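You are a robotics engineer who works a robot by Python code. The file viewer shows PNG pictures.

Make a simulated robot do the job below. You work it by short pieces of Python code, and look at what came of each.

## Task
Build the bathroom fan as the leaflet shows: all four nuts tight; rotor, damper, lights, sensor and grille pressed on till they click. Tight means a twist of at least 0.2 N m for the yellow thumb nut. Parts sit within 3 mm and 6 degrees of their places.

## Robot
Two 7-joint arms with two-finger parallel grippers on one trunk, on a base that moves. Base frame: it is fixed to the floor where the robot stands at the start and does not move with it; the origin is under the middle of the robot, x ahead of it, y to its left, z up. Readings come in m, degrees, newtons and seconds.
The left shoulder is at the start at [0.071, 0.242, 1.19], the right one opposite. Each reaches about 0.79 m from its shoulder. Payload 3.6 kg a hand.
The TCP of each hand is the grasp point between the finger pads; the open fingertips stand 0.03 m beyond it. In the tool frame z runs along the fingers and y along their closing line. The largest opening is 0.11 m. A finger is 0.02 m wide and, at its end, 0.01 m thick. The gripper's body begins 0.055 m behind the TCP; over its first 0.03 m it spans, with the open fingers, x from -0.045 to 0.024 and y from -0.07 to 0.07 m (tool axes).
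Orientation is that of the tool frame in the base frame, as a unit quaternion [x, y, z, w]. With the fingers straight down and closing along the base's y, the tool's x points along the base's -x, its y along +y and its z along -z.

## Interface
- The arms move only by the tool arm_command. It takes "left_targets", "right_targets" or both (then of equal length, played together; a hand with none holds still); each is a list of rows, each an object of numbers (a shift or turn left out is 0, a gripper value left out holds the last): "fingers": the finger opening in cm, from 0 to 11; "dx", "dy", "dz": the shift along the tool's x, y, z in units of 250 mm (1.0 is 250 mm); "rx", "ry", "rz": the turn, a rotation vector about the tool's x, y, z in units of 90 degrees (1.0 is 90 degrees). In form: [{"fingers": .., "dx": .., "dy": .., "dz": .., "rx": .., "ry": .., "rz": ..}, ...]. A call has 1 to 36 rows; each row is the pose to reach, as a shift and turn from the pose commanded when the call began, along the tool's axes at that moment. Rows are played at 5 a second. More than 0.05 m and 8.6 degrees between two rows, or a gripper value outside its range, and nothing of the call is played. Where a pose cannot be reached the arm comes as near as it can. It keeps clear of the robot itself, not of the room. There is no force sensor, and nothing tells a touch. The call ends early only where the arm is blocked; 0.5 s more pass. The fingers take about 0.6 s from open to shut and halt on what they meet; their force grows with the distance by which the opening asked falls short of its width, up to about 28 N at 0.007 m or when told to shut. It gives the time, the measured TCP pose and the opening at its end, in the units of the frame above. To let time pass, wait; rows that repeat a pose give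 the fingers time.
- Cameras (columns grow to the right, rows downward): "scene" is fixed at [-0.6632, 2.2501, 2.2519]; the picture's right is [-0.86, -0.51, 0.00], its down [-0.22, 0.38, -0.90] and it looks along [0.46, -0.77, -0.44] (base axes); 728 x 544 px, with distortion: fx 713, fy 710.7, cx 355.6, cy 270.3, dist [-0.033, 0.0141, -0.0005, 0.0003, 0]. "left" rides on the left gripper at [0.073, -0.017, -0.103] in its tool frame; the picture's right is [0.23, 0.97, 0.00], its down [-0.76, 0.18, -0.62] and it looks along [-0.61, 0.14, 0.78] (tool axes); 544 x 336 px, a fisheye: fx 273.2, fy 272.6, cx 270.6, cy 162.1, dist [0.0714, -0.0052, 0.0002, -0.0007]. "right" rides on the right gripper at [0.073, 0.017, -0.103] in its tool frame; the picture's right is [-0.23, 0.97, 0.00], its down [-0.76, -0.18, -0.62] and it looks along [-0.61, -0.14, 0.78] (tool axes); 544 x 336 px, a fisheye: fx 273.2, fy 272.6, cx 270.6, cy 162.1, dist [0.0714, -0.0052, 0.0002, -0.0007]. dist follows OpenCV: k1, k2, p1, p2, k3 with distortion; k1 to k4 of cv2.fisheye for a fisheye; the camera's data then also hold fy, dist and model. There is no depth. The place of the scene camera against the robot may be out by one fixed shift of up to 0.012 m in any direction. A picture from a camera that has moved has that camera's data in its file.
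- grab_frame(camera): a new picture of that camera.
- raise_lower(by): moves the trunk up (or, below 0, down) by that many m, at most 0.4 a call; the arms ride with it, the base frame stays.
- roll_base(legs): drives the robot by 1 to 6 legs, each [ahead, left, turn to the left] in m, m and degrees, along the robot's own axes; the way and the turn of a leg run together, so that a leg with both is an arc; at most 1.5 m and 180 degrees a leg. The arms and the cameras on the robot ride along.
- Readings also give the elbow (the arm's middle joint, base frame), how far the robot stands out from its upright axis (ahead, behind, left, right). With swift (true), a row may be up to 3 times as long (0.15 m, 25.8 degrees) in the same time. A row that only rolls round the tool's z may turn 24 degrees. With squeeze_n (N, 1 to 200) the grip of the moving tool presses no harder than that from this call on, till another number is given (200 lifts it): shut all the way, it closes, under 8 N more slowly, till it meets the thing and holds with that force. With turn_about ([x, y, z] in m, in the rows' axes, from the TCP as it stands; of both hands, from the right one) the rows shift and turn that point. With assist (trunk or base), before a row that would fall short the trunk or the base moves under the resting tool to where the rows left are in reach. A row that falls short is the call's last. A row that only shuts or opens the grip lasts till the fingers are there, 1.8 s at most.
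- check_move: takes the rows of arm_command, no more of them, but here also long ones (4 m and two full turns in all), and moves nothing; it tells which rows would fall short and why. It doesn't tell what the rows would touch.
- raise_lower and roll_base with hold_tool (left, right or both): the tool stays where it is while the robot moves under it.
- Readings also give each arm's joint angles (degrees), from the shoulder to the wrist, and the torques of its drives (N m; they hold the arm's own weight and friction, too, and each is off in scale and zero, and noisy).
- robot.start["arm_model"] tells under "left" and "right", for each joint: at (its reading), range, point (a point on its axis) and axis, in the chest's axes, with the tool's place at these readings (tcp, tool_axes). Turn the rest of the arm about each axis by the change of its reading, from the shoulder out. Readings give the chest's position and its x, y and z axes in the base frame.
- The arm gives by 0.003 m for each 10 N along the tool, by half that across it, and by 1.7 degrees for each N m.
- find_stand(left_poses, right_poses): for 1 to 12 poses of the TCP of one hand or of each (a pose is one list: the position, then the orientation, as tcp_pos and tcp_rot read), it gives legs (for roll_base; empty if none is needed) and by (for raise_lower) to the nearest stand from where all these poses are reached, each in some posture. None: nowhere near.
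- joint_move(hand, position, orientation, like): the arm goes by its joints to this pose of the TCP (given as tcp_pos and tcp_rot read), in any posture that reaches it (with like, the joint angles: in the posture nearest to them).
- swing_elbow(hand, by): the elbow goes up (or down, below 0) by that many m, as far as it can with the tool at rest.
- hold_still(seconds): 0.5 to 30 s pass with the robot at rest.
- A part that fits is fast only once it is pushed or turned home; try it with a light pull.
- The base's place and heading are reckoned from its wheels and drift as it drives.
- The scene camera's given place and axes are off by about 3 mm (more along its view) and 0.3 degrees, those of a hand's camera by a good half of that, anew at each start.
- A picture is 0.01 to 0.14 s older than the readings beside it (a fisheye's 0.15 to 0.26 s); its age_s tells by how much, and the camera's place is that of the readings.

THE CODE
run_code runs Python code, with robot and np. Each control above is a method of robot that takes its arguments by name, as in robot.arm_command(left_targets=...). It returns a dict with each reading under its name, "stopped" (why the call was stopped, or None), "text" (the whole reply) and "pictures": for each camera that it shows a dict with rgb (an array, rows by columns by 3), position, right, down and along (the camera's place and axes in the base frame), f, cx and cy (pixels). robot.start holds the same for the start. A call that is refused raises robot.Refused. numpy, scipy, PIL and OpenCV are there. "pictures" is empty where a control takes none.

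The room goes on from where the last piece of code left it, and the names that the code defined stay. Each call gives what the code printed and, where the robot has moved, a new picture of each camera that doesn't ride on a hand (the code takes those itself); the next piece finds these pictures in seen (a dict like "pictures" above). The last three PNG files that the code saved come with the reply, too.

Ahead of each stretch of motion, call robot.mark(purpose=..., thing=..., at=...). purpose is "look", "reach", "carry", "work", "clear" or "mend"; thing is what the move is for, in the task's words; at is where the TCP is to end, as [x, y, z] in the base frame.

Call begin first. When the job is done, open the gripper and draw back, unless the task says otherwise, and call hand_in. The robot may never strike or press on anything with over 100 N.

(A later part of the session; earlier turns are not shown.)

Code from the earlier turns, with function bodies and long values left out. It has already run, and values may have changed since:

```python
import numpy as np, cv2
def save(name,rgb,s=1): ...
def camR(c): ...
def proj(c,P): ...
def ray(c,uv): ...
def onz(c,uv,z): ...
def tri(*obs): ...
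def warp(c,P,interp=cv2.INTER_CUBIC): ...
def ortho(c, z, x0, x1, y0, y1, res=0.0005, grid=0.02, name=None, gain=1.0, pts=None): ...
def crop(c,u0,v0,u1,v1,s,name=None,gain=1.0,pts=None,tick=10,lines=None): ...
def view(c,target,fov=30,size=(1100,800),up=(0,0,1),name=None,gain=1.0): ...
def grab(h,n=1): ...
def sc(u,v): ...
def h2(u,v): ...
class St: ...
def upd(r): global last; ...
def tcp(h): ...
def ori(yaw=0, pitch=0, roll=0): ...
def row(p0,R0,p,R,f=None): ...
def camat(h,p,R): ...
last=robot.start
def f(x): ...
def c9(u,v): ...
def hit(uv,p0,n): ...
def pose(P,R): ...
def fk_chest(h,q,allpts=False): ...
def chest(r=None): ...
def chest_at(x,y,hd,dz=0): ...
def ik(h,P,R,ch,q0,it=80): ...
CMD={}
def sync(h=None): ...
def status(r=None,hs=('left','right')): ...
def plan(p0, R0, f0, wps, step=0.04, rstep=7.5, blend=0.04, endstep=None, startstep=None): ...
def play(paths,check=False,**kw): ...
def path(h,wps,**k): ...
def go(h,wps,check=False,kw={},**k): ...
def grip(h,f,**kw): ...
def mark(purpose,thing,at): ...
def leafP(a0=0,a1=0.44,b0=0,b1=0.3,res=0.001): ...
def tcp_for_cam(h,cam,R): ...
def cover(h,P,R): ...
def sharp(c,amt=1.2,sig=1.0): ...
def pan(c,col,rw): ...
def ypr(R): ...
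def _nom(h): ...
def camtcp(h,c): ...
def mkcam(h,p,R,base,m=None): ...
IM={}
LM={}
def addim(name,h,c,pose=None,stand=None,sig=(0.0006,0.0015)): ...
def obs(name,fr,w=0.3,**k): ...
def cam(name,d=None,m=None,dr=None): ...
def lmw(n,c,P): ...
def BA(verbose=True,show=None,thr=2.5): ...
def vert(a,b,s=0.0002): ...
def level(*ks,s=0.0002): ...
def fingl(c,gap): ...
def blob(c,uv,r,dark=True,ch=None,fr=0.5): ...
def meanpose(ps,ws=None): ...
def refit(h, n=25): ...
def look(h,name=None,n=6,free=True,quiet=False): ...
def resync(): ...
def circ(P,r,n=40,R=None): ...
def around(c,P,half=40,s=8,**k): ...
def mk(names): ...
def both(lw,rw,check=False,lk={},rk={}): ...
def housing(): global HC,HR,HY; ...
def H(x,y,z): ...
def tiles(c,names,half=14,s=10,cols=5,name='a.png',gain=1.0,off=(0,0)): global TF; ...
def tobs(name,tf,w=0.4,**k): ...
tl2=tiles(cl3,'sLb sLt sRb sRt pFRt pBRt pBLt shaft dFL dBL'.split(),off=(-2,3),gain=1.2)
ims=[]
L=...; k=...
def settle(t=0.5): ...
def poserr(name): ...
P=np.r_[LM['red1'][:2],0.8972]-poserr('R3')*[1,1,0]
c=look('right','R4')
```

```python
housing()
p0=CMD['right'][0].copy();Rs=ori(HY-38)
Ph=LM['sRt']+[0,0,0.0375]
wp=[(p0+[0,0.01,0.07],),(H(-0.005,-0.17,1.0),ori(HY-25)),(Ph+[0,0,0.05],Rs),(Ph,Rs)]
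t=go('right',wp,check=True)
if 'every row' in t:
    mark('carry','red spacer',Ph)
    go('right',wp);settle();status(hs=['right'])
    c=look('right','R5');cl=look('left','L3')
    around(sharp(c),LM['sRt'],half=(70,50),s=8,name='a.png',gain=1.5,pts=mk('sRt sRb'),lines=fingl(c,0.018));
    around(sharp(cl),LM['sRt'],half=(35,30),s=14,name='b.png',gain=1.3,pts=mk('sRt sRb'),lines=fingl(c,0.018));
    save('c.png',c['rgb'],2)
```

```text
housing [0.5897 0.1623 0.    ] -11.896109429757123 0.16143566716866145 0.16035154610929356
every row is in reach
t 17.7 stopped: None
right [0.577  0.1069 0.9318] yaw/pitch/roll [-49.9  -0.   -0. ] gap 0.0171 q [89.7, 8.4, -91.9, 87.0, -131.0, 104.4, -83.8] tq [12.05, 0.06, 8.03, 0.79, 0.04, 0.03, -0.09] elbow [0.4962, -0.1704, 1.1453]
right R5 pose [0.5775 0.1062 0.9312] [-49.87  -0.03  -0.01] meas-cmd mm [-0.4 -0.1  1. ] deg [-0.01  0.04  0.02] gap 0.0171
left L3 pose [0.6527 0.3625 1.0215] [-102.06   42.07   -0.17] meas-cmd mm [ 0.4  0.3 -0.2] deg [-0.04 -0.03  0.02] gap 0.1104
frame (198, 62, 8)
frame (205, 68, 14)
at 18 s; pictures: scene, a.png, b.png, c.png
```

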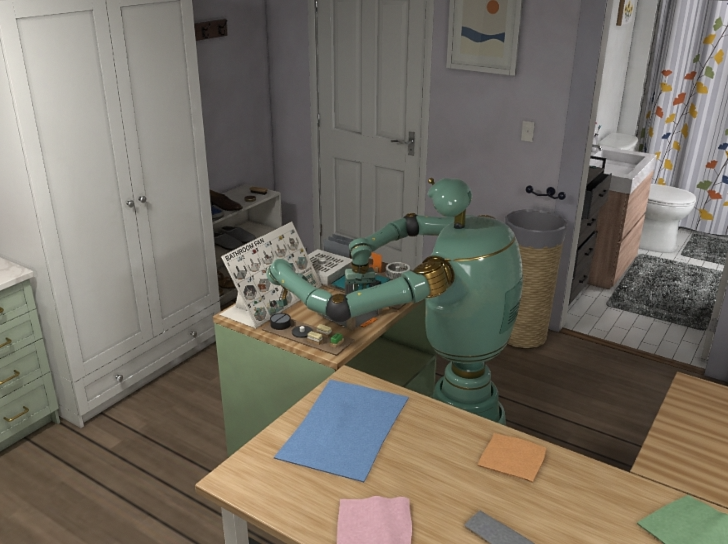

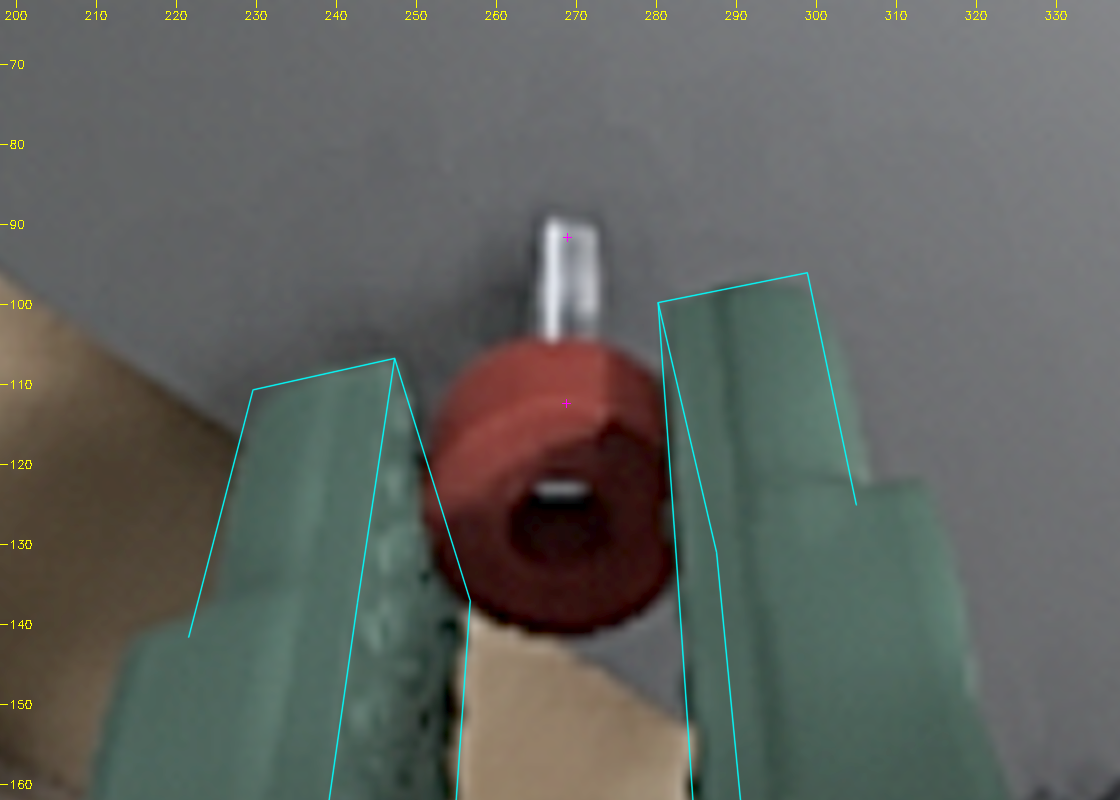

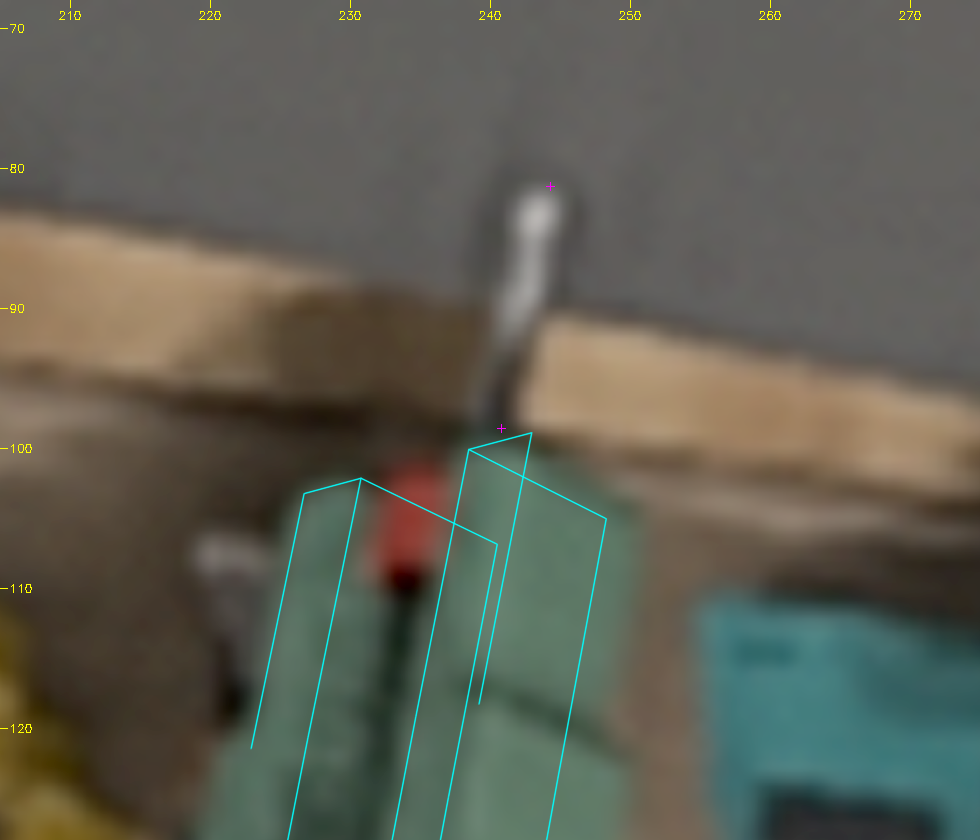

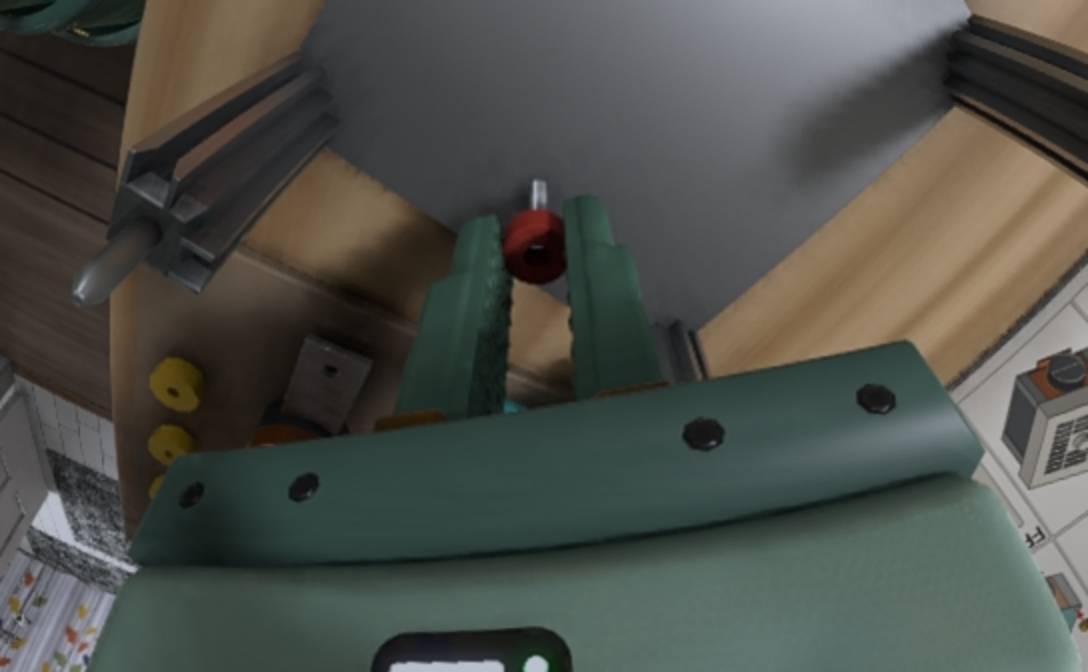

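```python
obs('R5',(198,62,8),w=0.5,sRb=(572,243))
obs('R5',(-0.25,-0.25,2),w=1.0,pFRt=(80,300),pFRb=(148,229))
for k in('nut1','nut2','brL'):
    uv=blob(c,proj(c,LM[k]),5,ch=[1,0.5,0]);print(k,uv,proj(c,LM[k]));IM['R5']['obs'][k]=(uv,0.5)
BA(show=['s','pFR'])
c=cam('R5')
def inhand(c,uv,zt):
    d=c['tR'].inv().apply(ray(c,uv));o=c['tR'].inv().apply(c['position']-c['tp']);return o+d*(zt-o[2])/d[2]
def W(c,p): return c['tp']+c['tR'].apply(p)
for zt in(0.021,0.022,0.023,0.024): print(zt,inhand(c,(267.8,127.4),zt))
q=inhand(c,(267.8,127.4),0.0225);top=W(c,q);bot=W(c,q+[0,0,0.01]);print(top,bot,LM['sRt'])
L=[circ(top,0.009),circ(top,0.0034),circ(bot,0.009),circ(bot,0.0034),circ(LM['sRb'],0.0025)]
around(sharp(c),LM['sRt'],half=(35,35),s=12,name='a.png',gain=1.5,lines=L);
around(sharp(cam('L2')|{'rgb':cl['rgb']}),LM['sRt'],half=(20,22),s=18,name='b.png',gain=1.3,pts=mk('sRt sRb'),lines=L[:1]+L[2:3]);
```

```text
nut1 [ 86.1551 195.7629] [ 85.9635 194.6256]
nut2 [ 87.637  232.0604] [ 84.0254 226.0047]
brL [164.8687 184.691 ] [164.6265 184.2321]
chi2 284.0 dof 185
left [-0.7   1.15 -1.91] [ 0.1  -0.01  0.05] sd [0.32 0.22 0.38]
right [-1.19  0.77  1.78] [-0.13  0.07 -0.04] sd [0.31 0.24 0.37]
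scene [ 0.1  -4.27 -7.62] [ 0.18  0.15 -0.17] sd [8.98 8.74 8.95]
drift 0 [ 1.62 -0.62] 0.03
  outlier L2 pBRt [-0.19  1.9 ]
  outlier R5 nut2 [-2.79 -4.87]
shaft [ 0.5319 -0.0532  0.9251] [0.6 0.6 0.8]
sRb [0.5781 0.1061 0.863 ] [0.4 0.5 0.7]
sRt [0.5781 0.1061 0.8927] [0.5 0.5 0.7]
sLb [0.6022 0.219  0.863 ] [0.5 0.5 0.7]
sLt [0.6022 0.219  0.8927] [0.5 0.5 0.7]
pFRb [0.4944 0.0997 0.9488] [0.5 0.5 0.7]
pFRt [0.4944 0.0996 0.9713] [0.5 0.5 0.5]
0.021 [ 0.0001 -0.      0.021 ]
0.022 [-0.0005 -0.0002  0.022 ]
0.023 [-0.001  -0.0003  0.023 ]
0.024 [-0.0016 -0.0005  0.024 ]
[0.5774 0.1057 0.9085] [0.5774 0.1057 0.8985] [0.5781 0.1061 0.8927]
frame (234, 78, 12)
frame (220, 77, 18)
at 18 s; pictures: a.png, b.png
```

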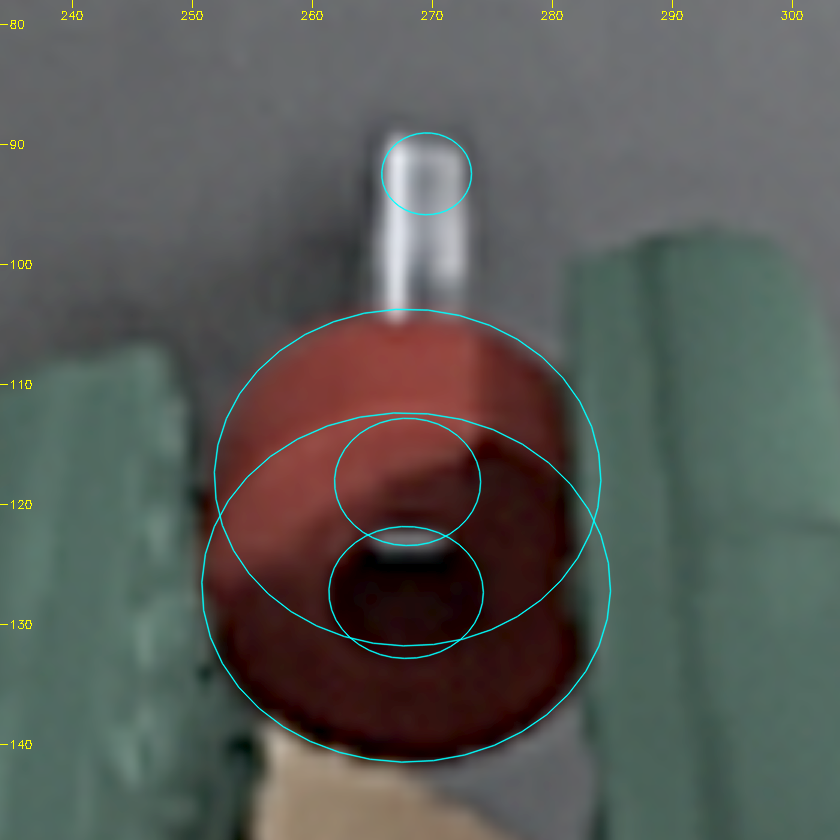

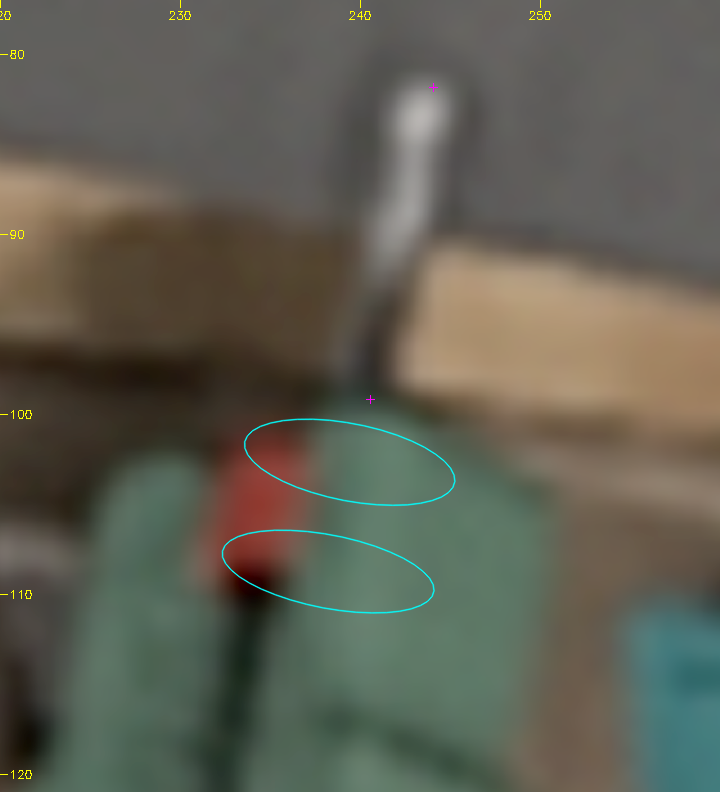

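```python
del IM['R5']['obs']['nut2']
p=CMD['right'][0]+[0.0011,-0.0001,0]
mark('carry','red spacer',p-[0,0,0.036])
go('right',[(p-[0,0,0.003],),(p-[0,0,0.014],)],step=0.008,blend=0.002);settle();status(hs=['right'])
c=look('right','R6',free=False)
around(sharp(c),W(c,[0,0,0.025]),half=(35,40),s=10,name='a.png',gain=1.5,pts=[(267.8,127.4),LM['sRb'],LM['sRt']]);
```

```text
t 19.3 stopped: None
right [0.5792 0.1072 0.924 ] yaw/pitch/roll [-49.9    0.26  -0.25] gap 0.0171 q [89.0, 7.9, -92.4, 85.9, -131.4, 103.4, -83.7] tq [7.42, -1.4, 3.45, 0.87, 0.39, -0.09, -0.08] elbow [0.4977, -0.1691, 1.1408]
right R6 pose [0.5798 0.1073 0.9238] [-49.83   0.21  -0.24] meas-cmd mm [1.  1.2 7.1] deg [-0.04 -0.31  0.04] gap 0.0171
frame (232, 83, 10)
at 19 s; pictures: scene, a.png
```

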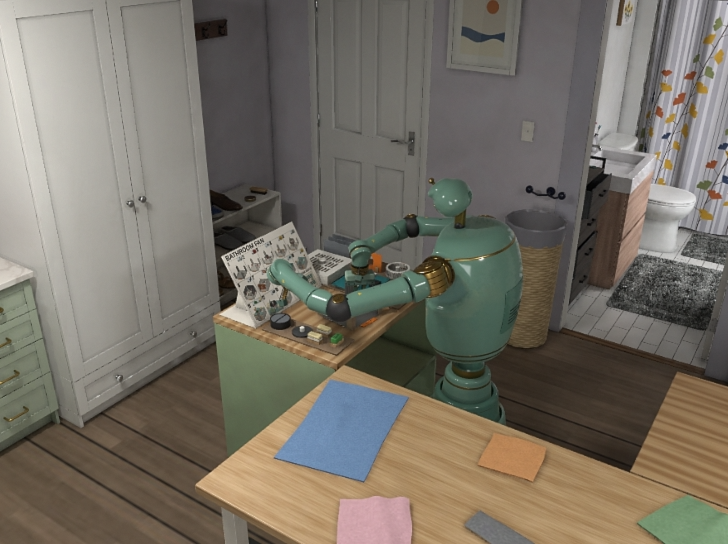

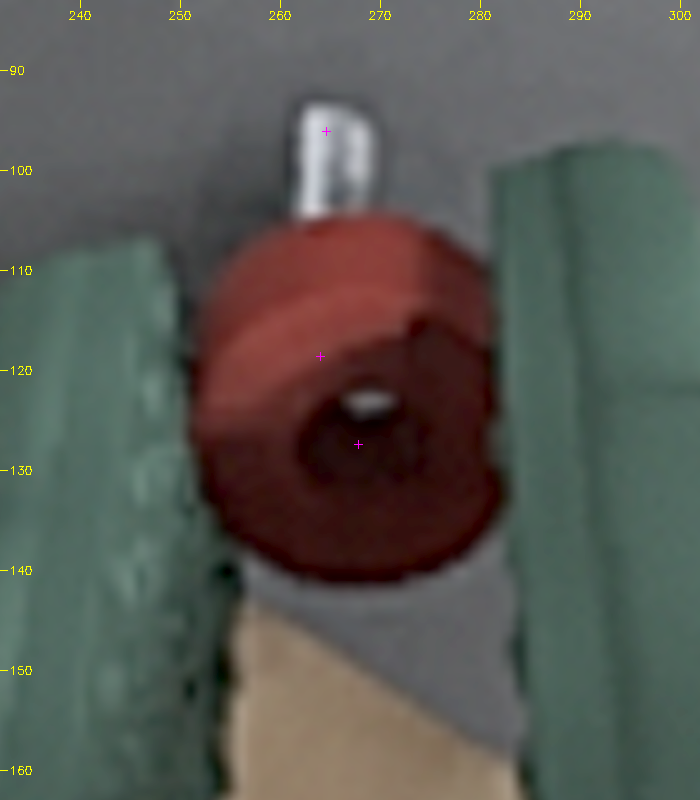

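```python
Rr=CMD['right'][1]
p=CMD['right'][0]+Rr.apply([0,-0.0009,0]);p[2]=0.9218
mark('mend','red spacer',p)
go('right',[(p,)],step=0.006);settle();status(hs=['right'])
c=look('right','R7',free=False)
around(sharp(c),W(c,[0,0,0.025]),half=(35,40),s=10,name='a.png',gain=1.5,pts=[(267.8,127.4),LM['sRb'],LM['sRt']],lines=[[W(c,[0,0,0.02]),W(c,[0,0,0.061])],circ(W(c,[0,0,c['tp'][2]-0.863]),0.0025)]);
```

```text
t 20.4 stopped: None
right [0.5792 0.1071 0.924 ] yaw/pitch/roll [-49.9  -0.   -0. ] gap 0.0171 q [89.1, 8.1, -92.4, 86.1, -131.2, 103.4, -83.8] tq [10.4, -0.08, 6.79, 0.89, 0.13, 0.1, -0.07] elbow [0.4944, -0.1713, 1.1382]
right R7 pose [0.5797 0.107  0.9236] [-49.91   0.03  -0.08] meas-cmd mm [1.5 1.4 1.8] deg [-0.01 -0.08 -0.04] gap 0.0171
frame (232, 83, 10)
at 20 s; pictures: scene, a.png
```

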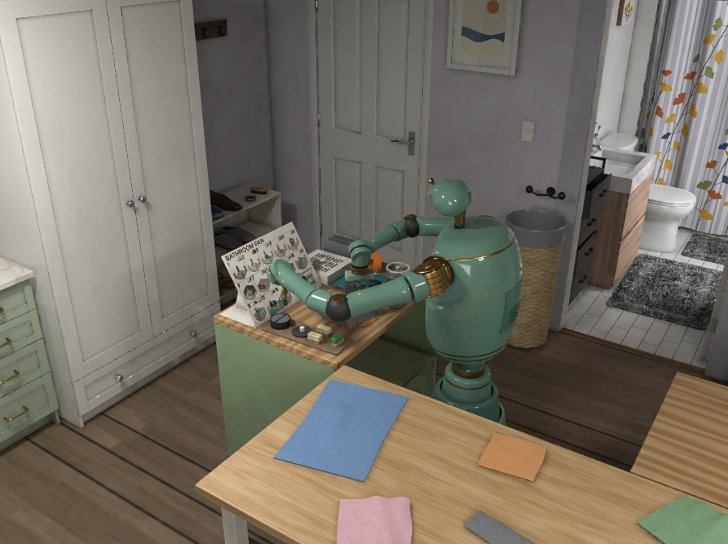

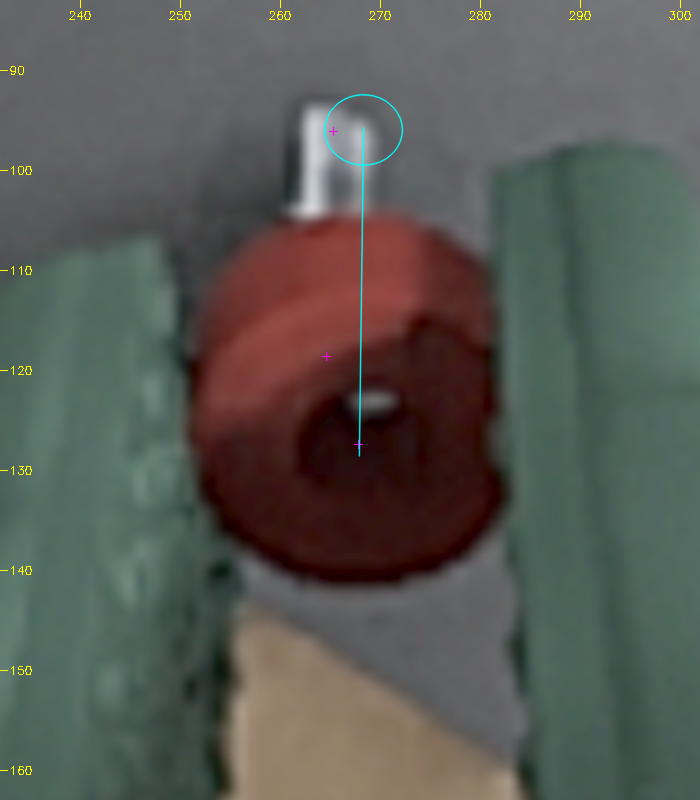

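```python
p=CMD['right'][0]+Rr.apply([0,-0.0005,0]);p[2]=0.9255
mark('mend','red spacer',p)
go('right',[(p,)],step=0.006);settle();status(hs=['right'])
c=look('right','R8',free=False)
def axl(c,zf=0.863,r=0.0025,q=(0,0)): return [[W(c,[q[0],q[1],0.02]),W(c,[q[0],q[1],c['tp'][2]-zf])],circ(W(c,[q[0],q[1],c['tp'][2]-zf]),r)]
around(sharp(c),W(c,[0,0,0.025]),half=(35,40),s=10,name='a.png',gain=1.5,pts=[(267.8,127.4),LM['sRb'],LM['sRt']],lines=axl(c));
```

```text
t 21.6 stopped: None
right [0.5774 0.1073 0.9263] yaw/pitch/roll [-49.9   -0.1    0.05] gap 0.0171 q [89.4, 8.3, -92.3, 86.7, -131.0, 103.7, -83.5] tq [11.72, -0.92, 8.01, 0.86, 0.04, -0.01, -0.07] elbow [0.4953, -0.1687, 1.145]
right R8 pose [0.5777 0.107  0.9266] [-49.89  -0.07  -0.  ] meas-cmd mm [-0.   1.8  1.1] deg [ 0.02  0.05 -0.02] gap 0.0171
frame (232, 83, 10)
at 22 s; pictures: scene, a.png
```

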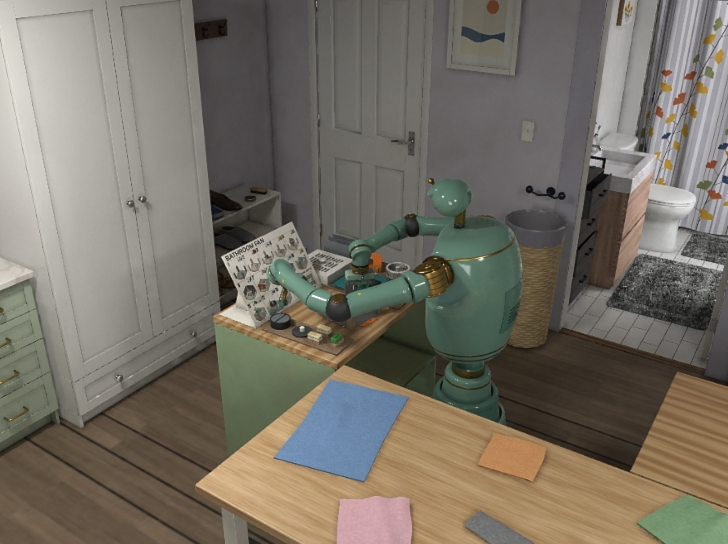

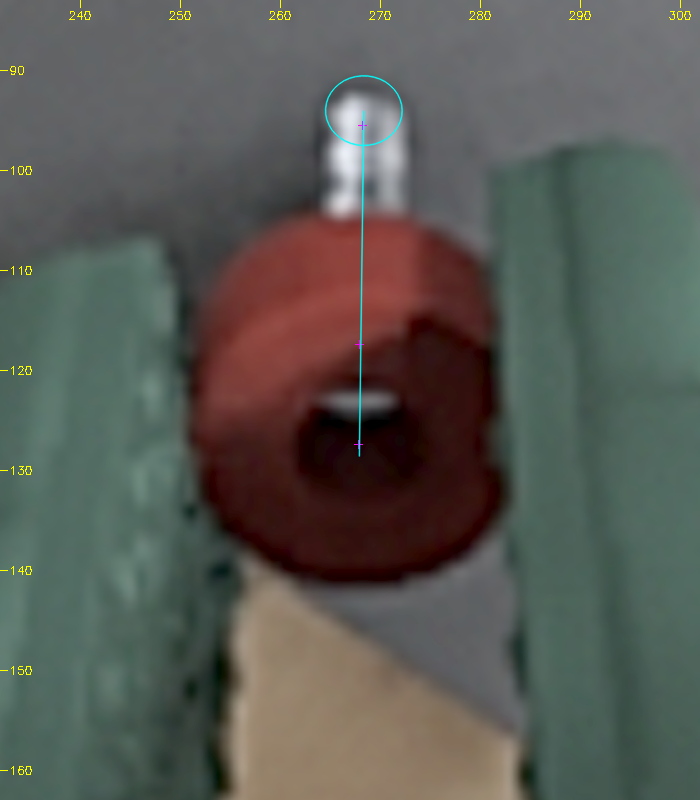

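```python
p=CMD['right'][0]+Rr.apply([-0.0003,-0.0003,0]);p[2]=0.9185
mark('carry','red spacer',[p[0],p[1],0.894])
go('right',[(p,)],step=0.006);settle();status(hs=['right'])
c=look('right','R9',free=False)
around(sharp(c),W(c,[0,0,0.025]),half=(35,40),s=10,name='a.png',gain=1.5,pts=[(267.8,127.4),LM['sRb'],LM['sRt']],lines=axl(c));
```

```text
t 22.9 stopped: None
right [0.5777 0.1061 0.9243] yaw/pitch/roll [-49.9  -0.   -0. ] gap 0.0171 q [89.1, 8.2, -92.6, 86.5, -131.1, 103.4, -83.4] tq [9.06, -0.33, 5.16, 0.28, -0.09, -0.23, -0.09] elbow [0.4945, -0.1724, 1.1402]
right R9 pose [0.5779 0.1062 0.9246] [-49.88   0.06  -0.03] meas-cmd mm [0.1 1.3 6.1] deg [-0.06 -0.06 -0.  ] gap 0.0171
frame (232, 83, 10)
at 23 s; pictures: scene, a.png
```

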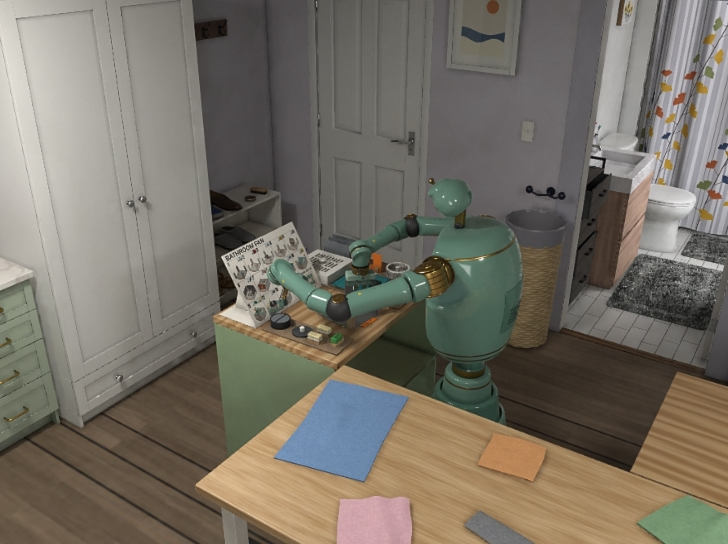

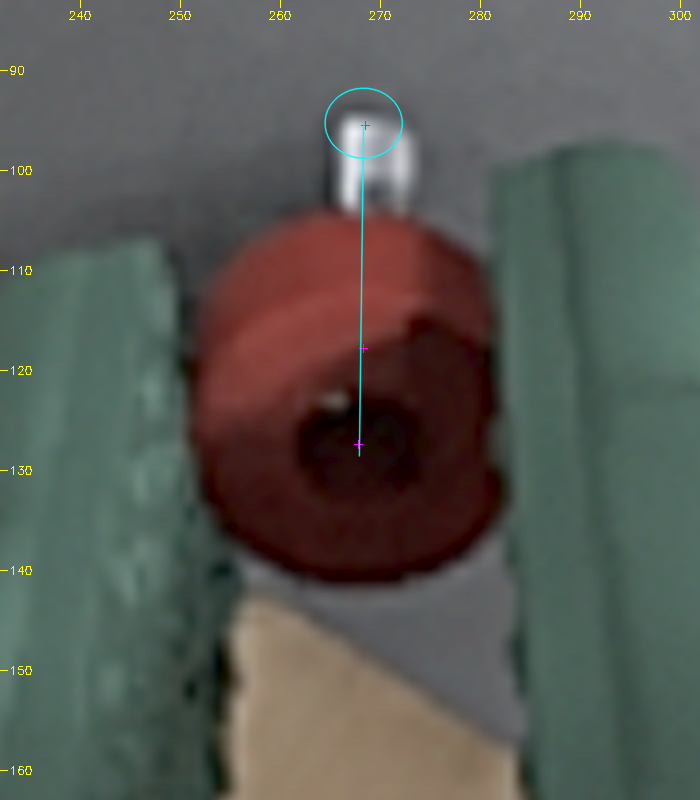

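```python
p0=CMD['right'][0].copy();d=Rr.apply([-0.0024,0.0012,0])
pts=[(np.r_[(p0+d*k/5)[:2],0.9215],Rr,0.011) for k in range(0,6)]
mark('mend','red spacer',pts[-1][0])
play({'right':pts});settle();status(hs=['right'])
c=look('right','R10',free=False)
around(sharp(c),W(c,[0,0,0.025]),half=(35,40),s=10,name='a.png',gain=1.5,pts=[(267.8,127.4),LM['sRb'],LM['sRt']],lines=axl(c));
```

```text
t 24.7 stopped: None
right [0.5773 0.1075 0.9234] yaw/pitch/roll [-50.05  -0.26  -0.01] gap 0.0171 q [89.1, 8.2, -92.5, 86.3, -130.8, 103.3, -83.7] tq [11.3, 0.35, 7.13, 0.34, -0.37, -0.21, -0.09] elbow [0.4945, -0.1724, 1.1402]
right R10 pose [0.5783 0.1063 0.9231] [-49.95  -0.24   0.  ] meas-cmd mm [-1.9  2.5  1.6] deg [ 0.14  0.16 -0.08] gap 0.0171
frame (232, 83, 10)
at 25 s; pictures: scene, a.png
```

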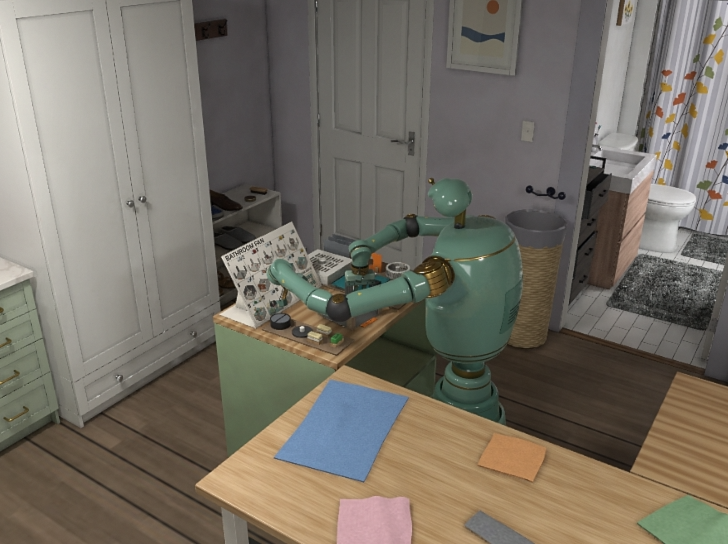

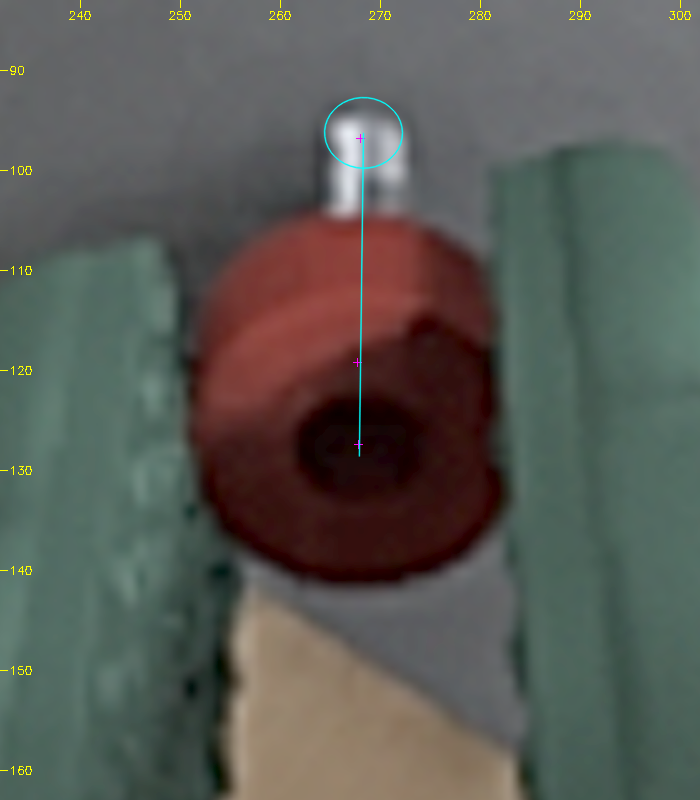

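```python
def wrench(h,tq0,r=None,pt=(0,0,0.03)):
    # force on the tool from the change of the drives' torques (base frame), taken to act at pt
    r=r or last;cp,cR=chest(r);P,T,pts,axs=fk_chest(h,r[h+'_joint angles'],True);p=P+T@np.array(pt)
    J=np.cross(axs,p-pts);dt=np.array(r[h+'_joint torques'])-np.array(tq0);w=1/np.array([.5,.5,.4,.3,.06,.06,.05])
    F=np.linalg.lstsq(J*w[:,None],-dt*w,rcond=None)[0];return cR@F
TQ0=[11.9,-0.4,8.0,0.82,0.04,0.02,-0.08]
print(Rr.inv().apply(wrench('right',TQ0)))
p=CMD['right'][0]+Rr.apply([-0.0004,-0.0003,0]);p[2]=0.917
mark('carry','red spacer',[p[0],p[1],0.894])
go('right',[(p,)],step=0.005);settle();status(hs=['right'])
print(Rr.inv().apply(wrench('right',TQ0)))
c=look('right','R11',free=False)
around(sharp(c),W(c,[0,0,0.025]),half=(35,40),s=10,name='a.png',gain=1.5,pts=[(267.8,127.4),LM['sRb'],LM['sRt']],lines=axl(c));
```

```text
[ 1.2717 -1.3423 -3.0092]
t 25.9 stopped: None
right [0.5774 0.1074 0.9233] yaw/pitch/roll [-49.8   -0.15  -0.06] gap 0.0171 q [89.1, 8.2, -92.6, 86.0, -130.7, 103.1, -83.8] tq [8.4, 1.74, 3.49, -0.34, -0.67, -0.34, -0.08] elbow [0.4936, -0.169, 1.1391]
[  2.5674  -2.039  -12.9889]
right R11 pose [0.5784 0.1062 0.923 ] [-49.82  -0.2   -0.07] meas-cmd mm [-1.9  3.   6. ] deg [0.16 0.08 0.06] gap 0.0171
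frame (232, 83, 10)
at 26 s; pictures: scene, a.png
```

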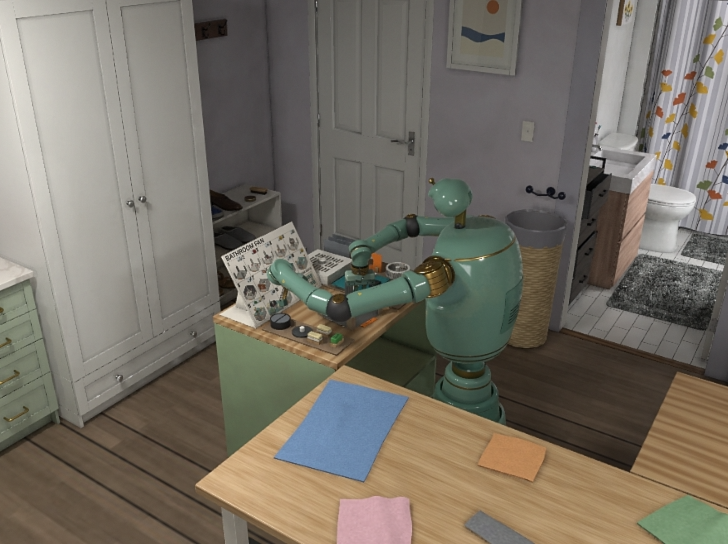

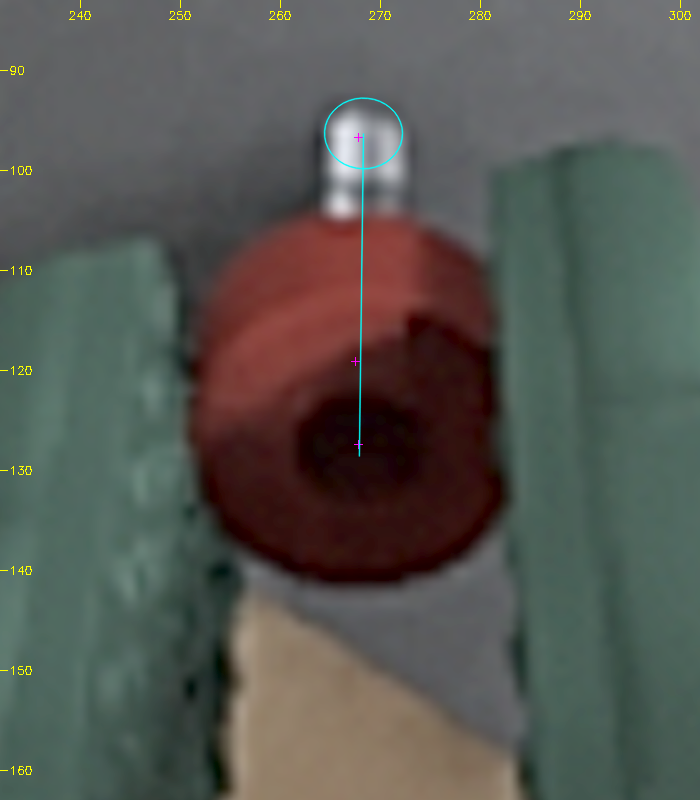

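```python
p=CMD['right'][0]+Rr.apply([0.0006,-0.0003,0]);p[2]=0.919
pts=[(p,ori(HY-38+a),0.011) for a in (6,14,22,28)]
mark('work','red spacer',p)
play({'right':pts});settle();status(hs=['right'])
print(wrench('right',TQ0))
c=look('right','R12',free=False)
around(sharp(c),W(c,[0,0,0.025]),half=(35,40),s=10,name='a.png',gain=1.5,pts=[(267.8,127.4),LM['sRb'],LM['sRt']],lines=axl(c));
```

```text
t 27.5 stopped: None
right [0.5795 0.1048 0.9192] yaw/pitch/roll [-22.15   0.04   0.23] gap 0.0171 q [91.4, 7.8, -96.0, 86.0, -127.0, 99.7, -109.5] tq [11.59, -1.78, 8.55, 0.9, 0.14, -0.21, -0.11] elbow [0.4947, -0.1669, 1.1509]
[ 0.1661 -1.892   0.1843]
right R12 pose [0.5801 0.1046 0.9192] [-22.16  -0.01   0.19] meas-cmd mm [0.5 1.1 0.2] deg [-0.18  0.08 -0.26] gap 0.0171
frame (232, 83, 10)
at 28 s; pictures: scene, a.png
```

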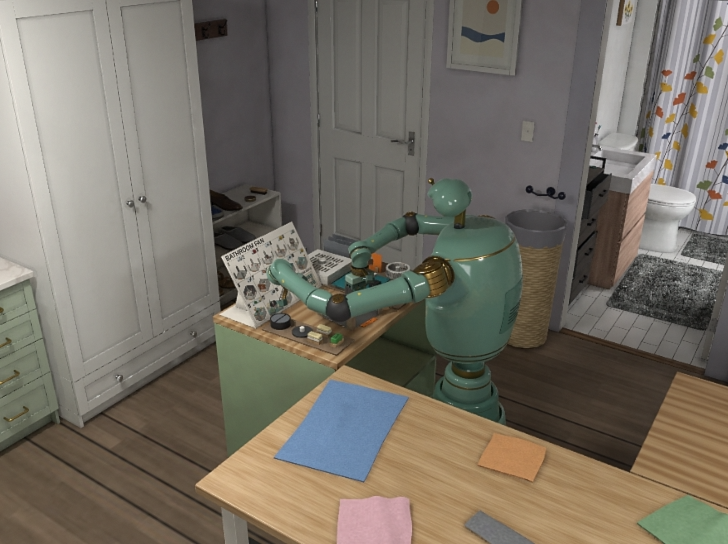

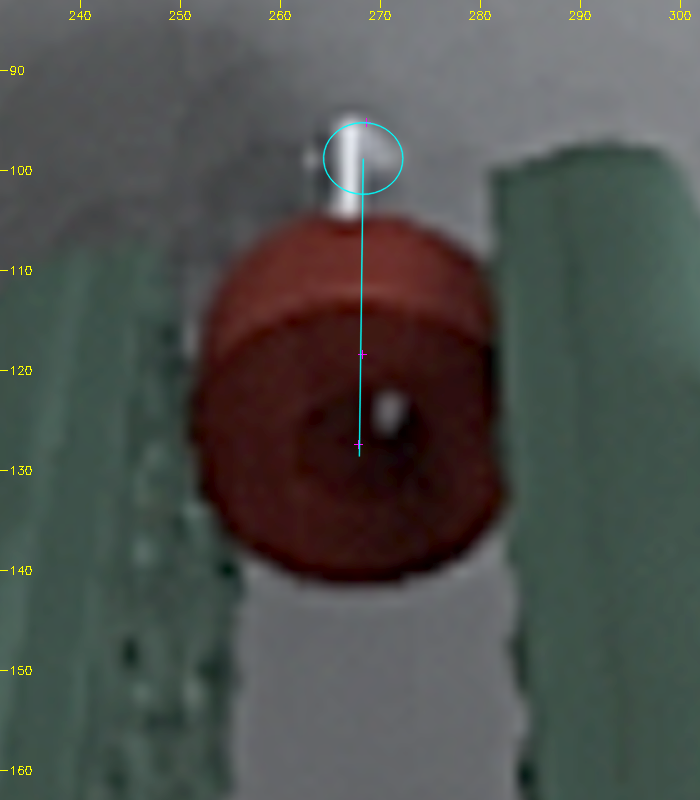

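```python
p=CMD['right'][0]+[-0.0003,0.0008,0];p[2]=0.8935
mark('carry','red spacer',p)
go('right',[(p,ori(HY-16))],step=0.012);settle();status(hs=['right'])
print(wrench('right',TQ0))
c=look('right','R13',free=False);cl=look('left',None)
around(sharp(c),W(c,[0,0,0.025]),half=(45,40),s=8,name='a.png',gain=1.5,pts=[(267.8,127.4),LM['sRb'],LM['sRt']]);
around(sharp(cl),LM['sRt'],half=(35,30),s=12,name='b.png',gain=1.3,pts=mk('sRt sRb'),lines=fingl(c,0.018));
```

```text
t 29.2 stopped: None
right [0.5788 0.1048 0.8954] yaw/pitch/roll [-27.77  -0.11   0.03] gap 0.0171 q [88.3, 7.7, -96.4, 84.8, -129.1, 97.8, -103.4] tq [10.46, -2.16, 7.34, 1.3, 0.34, -0.1, -0.06] elbow [0.4934, -0.1681, 1.1319]
[ 1.1176 -1.9654  2.9683]
right R13 pose [0.579  0.1051 0.8951] [-27.74  -0.02   0.01] meas-cmd mm [-0.3  0.8  1.6] deg [-0.    0.02  0.15] gap 0.0171
left None pose [0.6526 0.3621 1.0216] [-102.08   42.04   -0.16] meas-cmd mm [ 0.2 -0.3 -0. ] deg [ 0.02 -0.01 -0.03] gap 0.1104
frame (222, 83, 8)
frame (206, 68, 12)
at 29 s; pictures: scene, a.png, b.png
```

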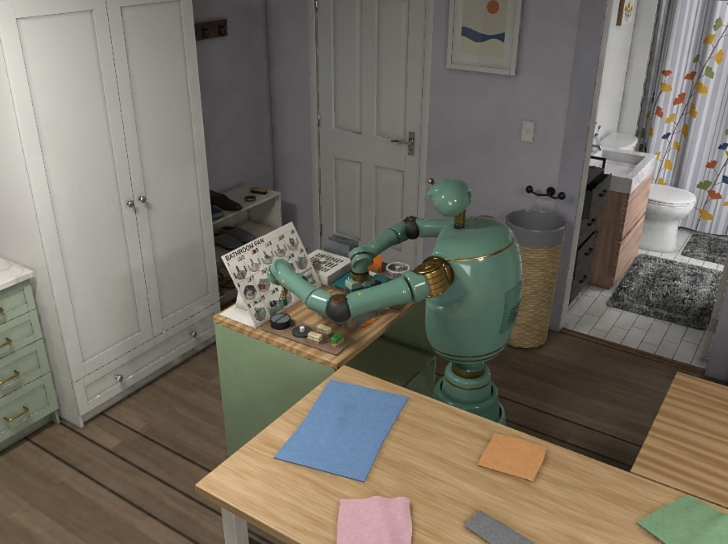

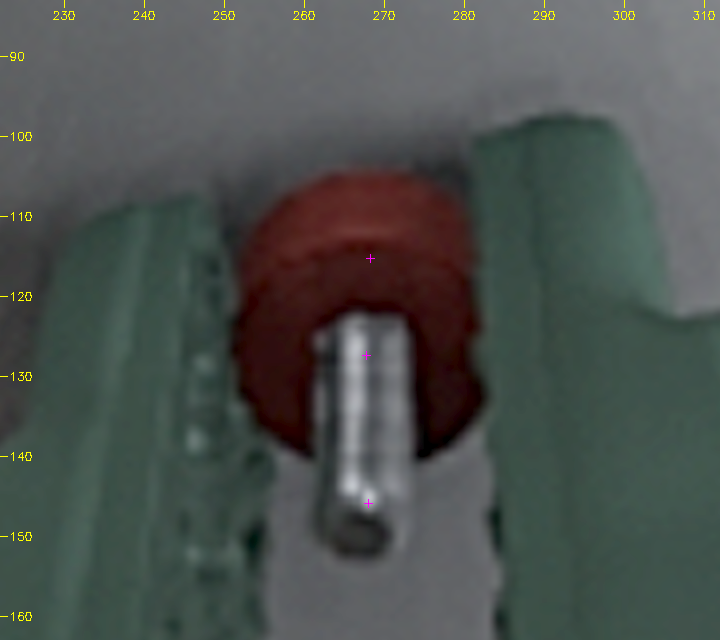

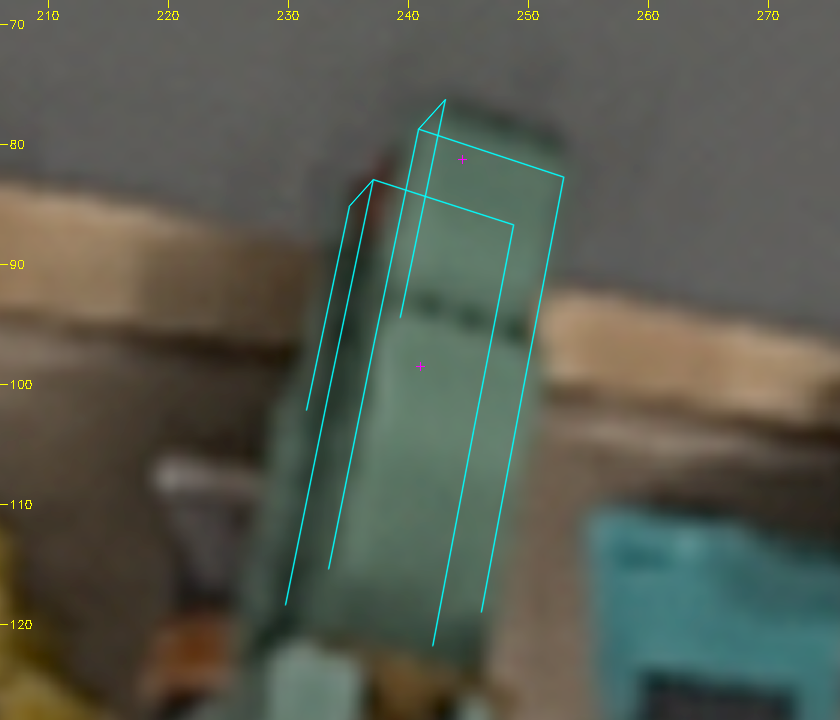

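```python
IM['R5']['obs']['sRb']=(np.array([269.3,93.2]),0.5)
obs('R13',(222,83,8),w=0.4,sRt=(359,535))
p0=CMD['right'][0].copy()
mark('clear','red spacer',p0+[0,0,0.1])
grip('right',0.032)
Ph=np.r_[LM['red2'][:2],0.925]
wp=[(p0+[0,0,0.10],),([0.48,-0.2,1.0],ori(-3)),(Ph+[0,0,0.04],ori(-3),0.036),(Ph,ori(-3))]
mark('reach','second red spacer',Ph)
go('right',wp);settle();status(hs=['right'])
c=look('right','R14');cl=look('left','L4')
crop(sharp(c),170,40,544,215,3.6,name='a.png',pts=mk('red2 nut3 nut2 nut1 brR brL'),gain=1.3,tick=20)
around(sharp(cl),LM['sRt'],half=(35,30),s=12,name='b.png',gain=1.3,pts=mk('sRt sRb'),lines=[circ(LM['sRb'],0.009),circ(LM['sRb']+[0,0,0.01],0.009)]);
```

```text
t 33.7 stopped: None
right [ 0.454  -0.2617  0.9239] yaw/pitch/roll [-3.32 -0.23  0.12] gap 0.0358 q [98.0, 82.6, -106.4, 131.9, -129.1, 93.1, -153.8] tq [5.83, 0.9, 6.94, 0.98, 0.06, 0.04, -0.07] elbow [0.2545, -0.4614, 1.1832]
right R14 pose [ 0.4549 -0.263   0.9245] [-3.17 -0.08  0.05] meas-cmd mm [-0.1  2.3 -0.6] deg [-0.11  0.14 -0.25] gap 0.0358
left L4 pose [0.6526 0.3621 1.0216] [-102.08   42.04   -0.16] meas-cmd mm [ 0.  -0.2 -0. ] deg [ 0.02 -0.01 -0.03] gap 0.1104
frame (206, 68, 12)
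at 34 s; pictures: scene, a.png, b.png
```

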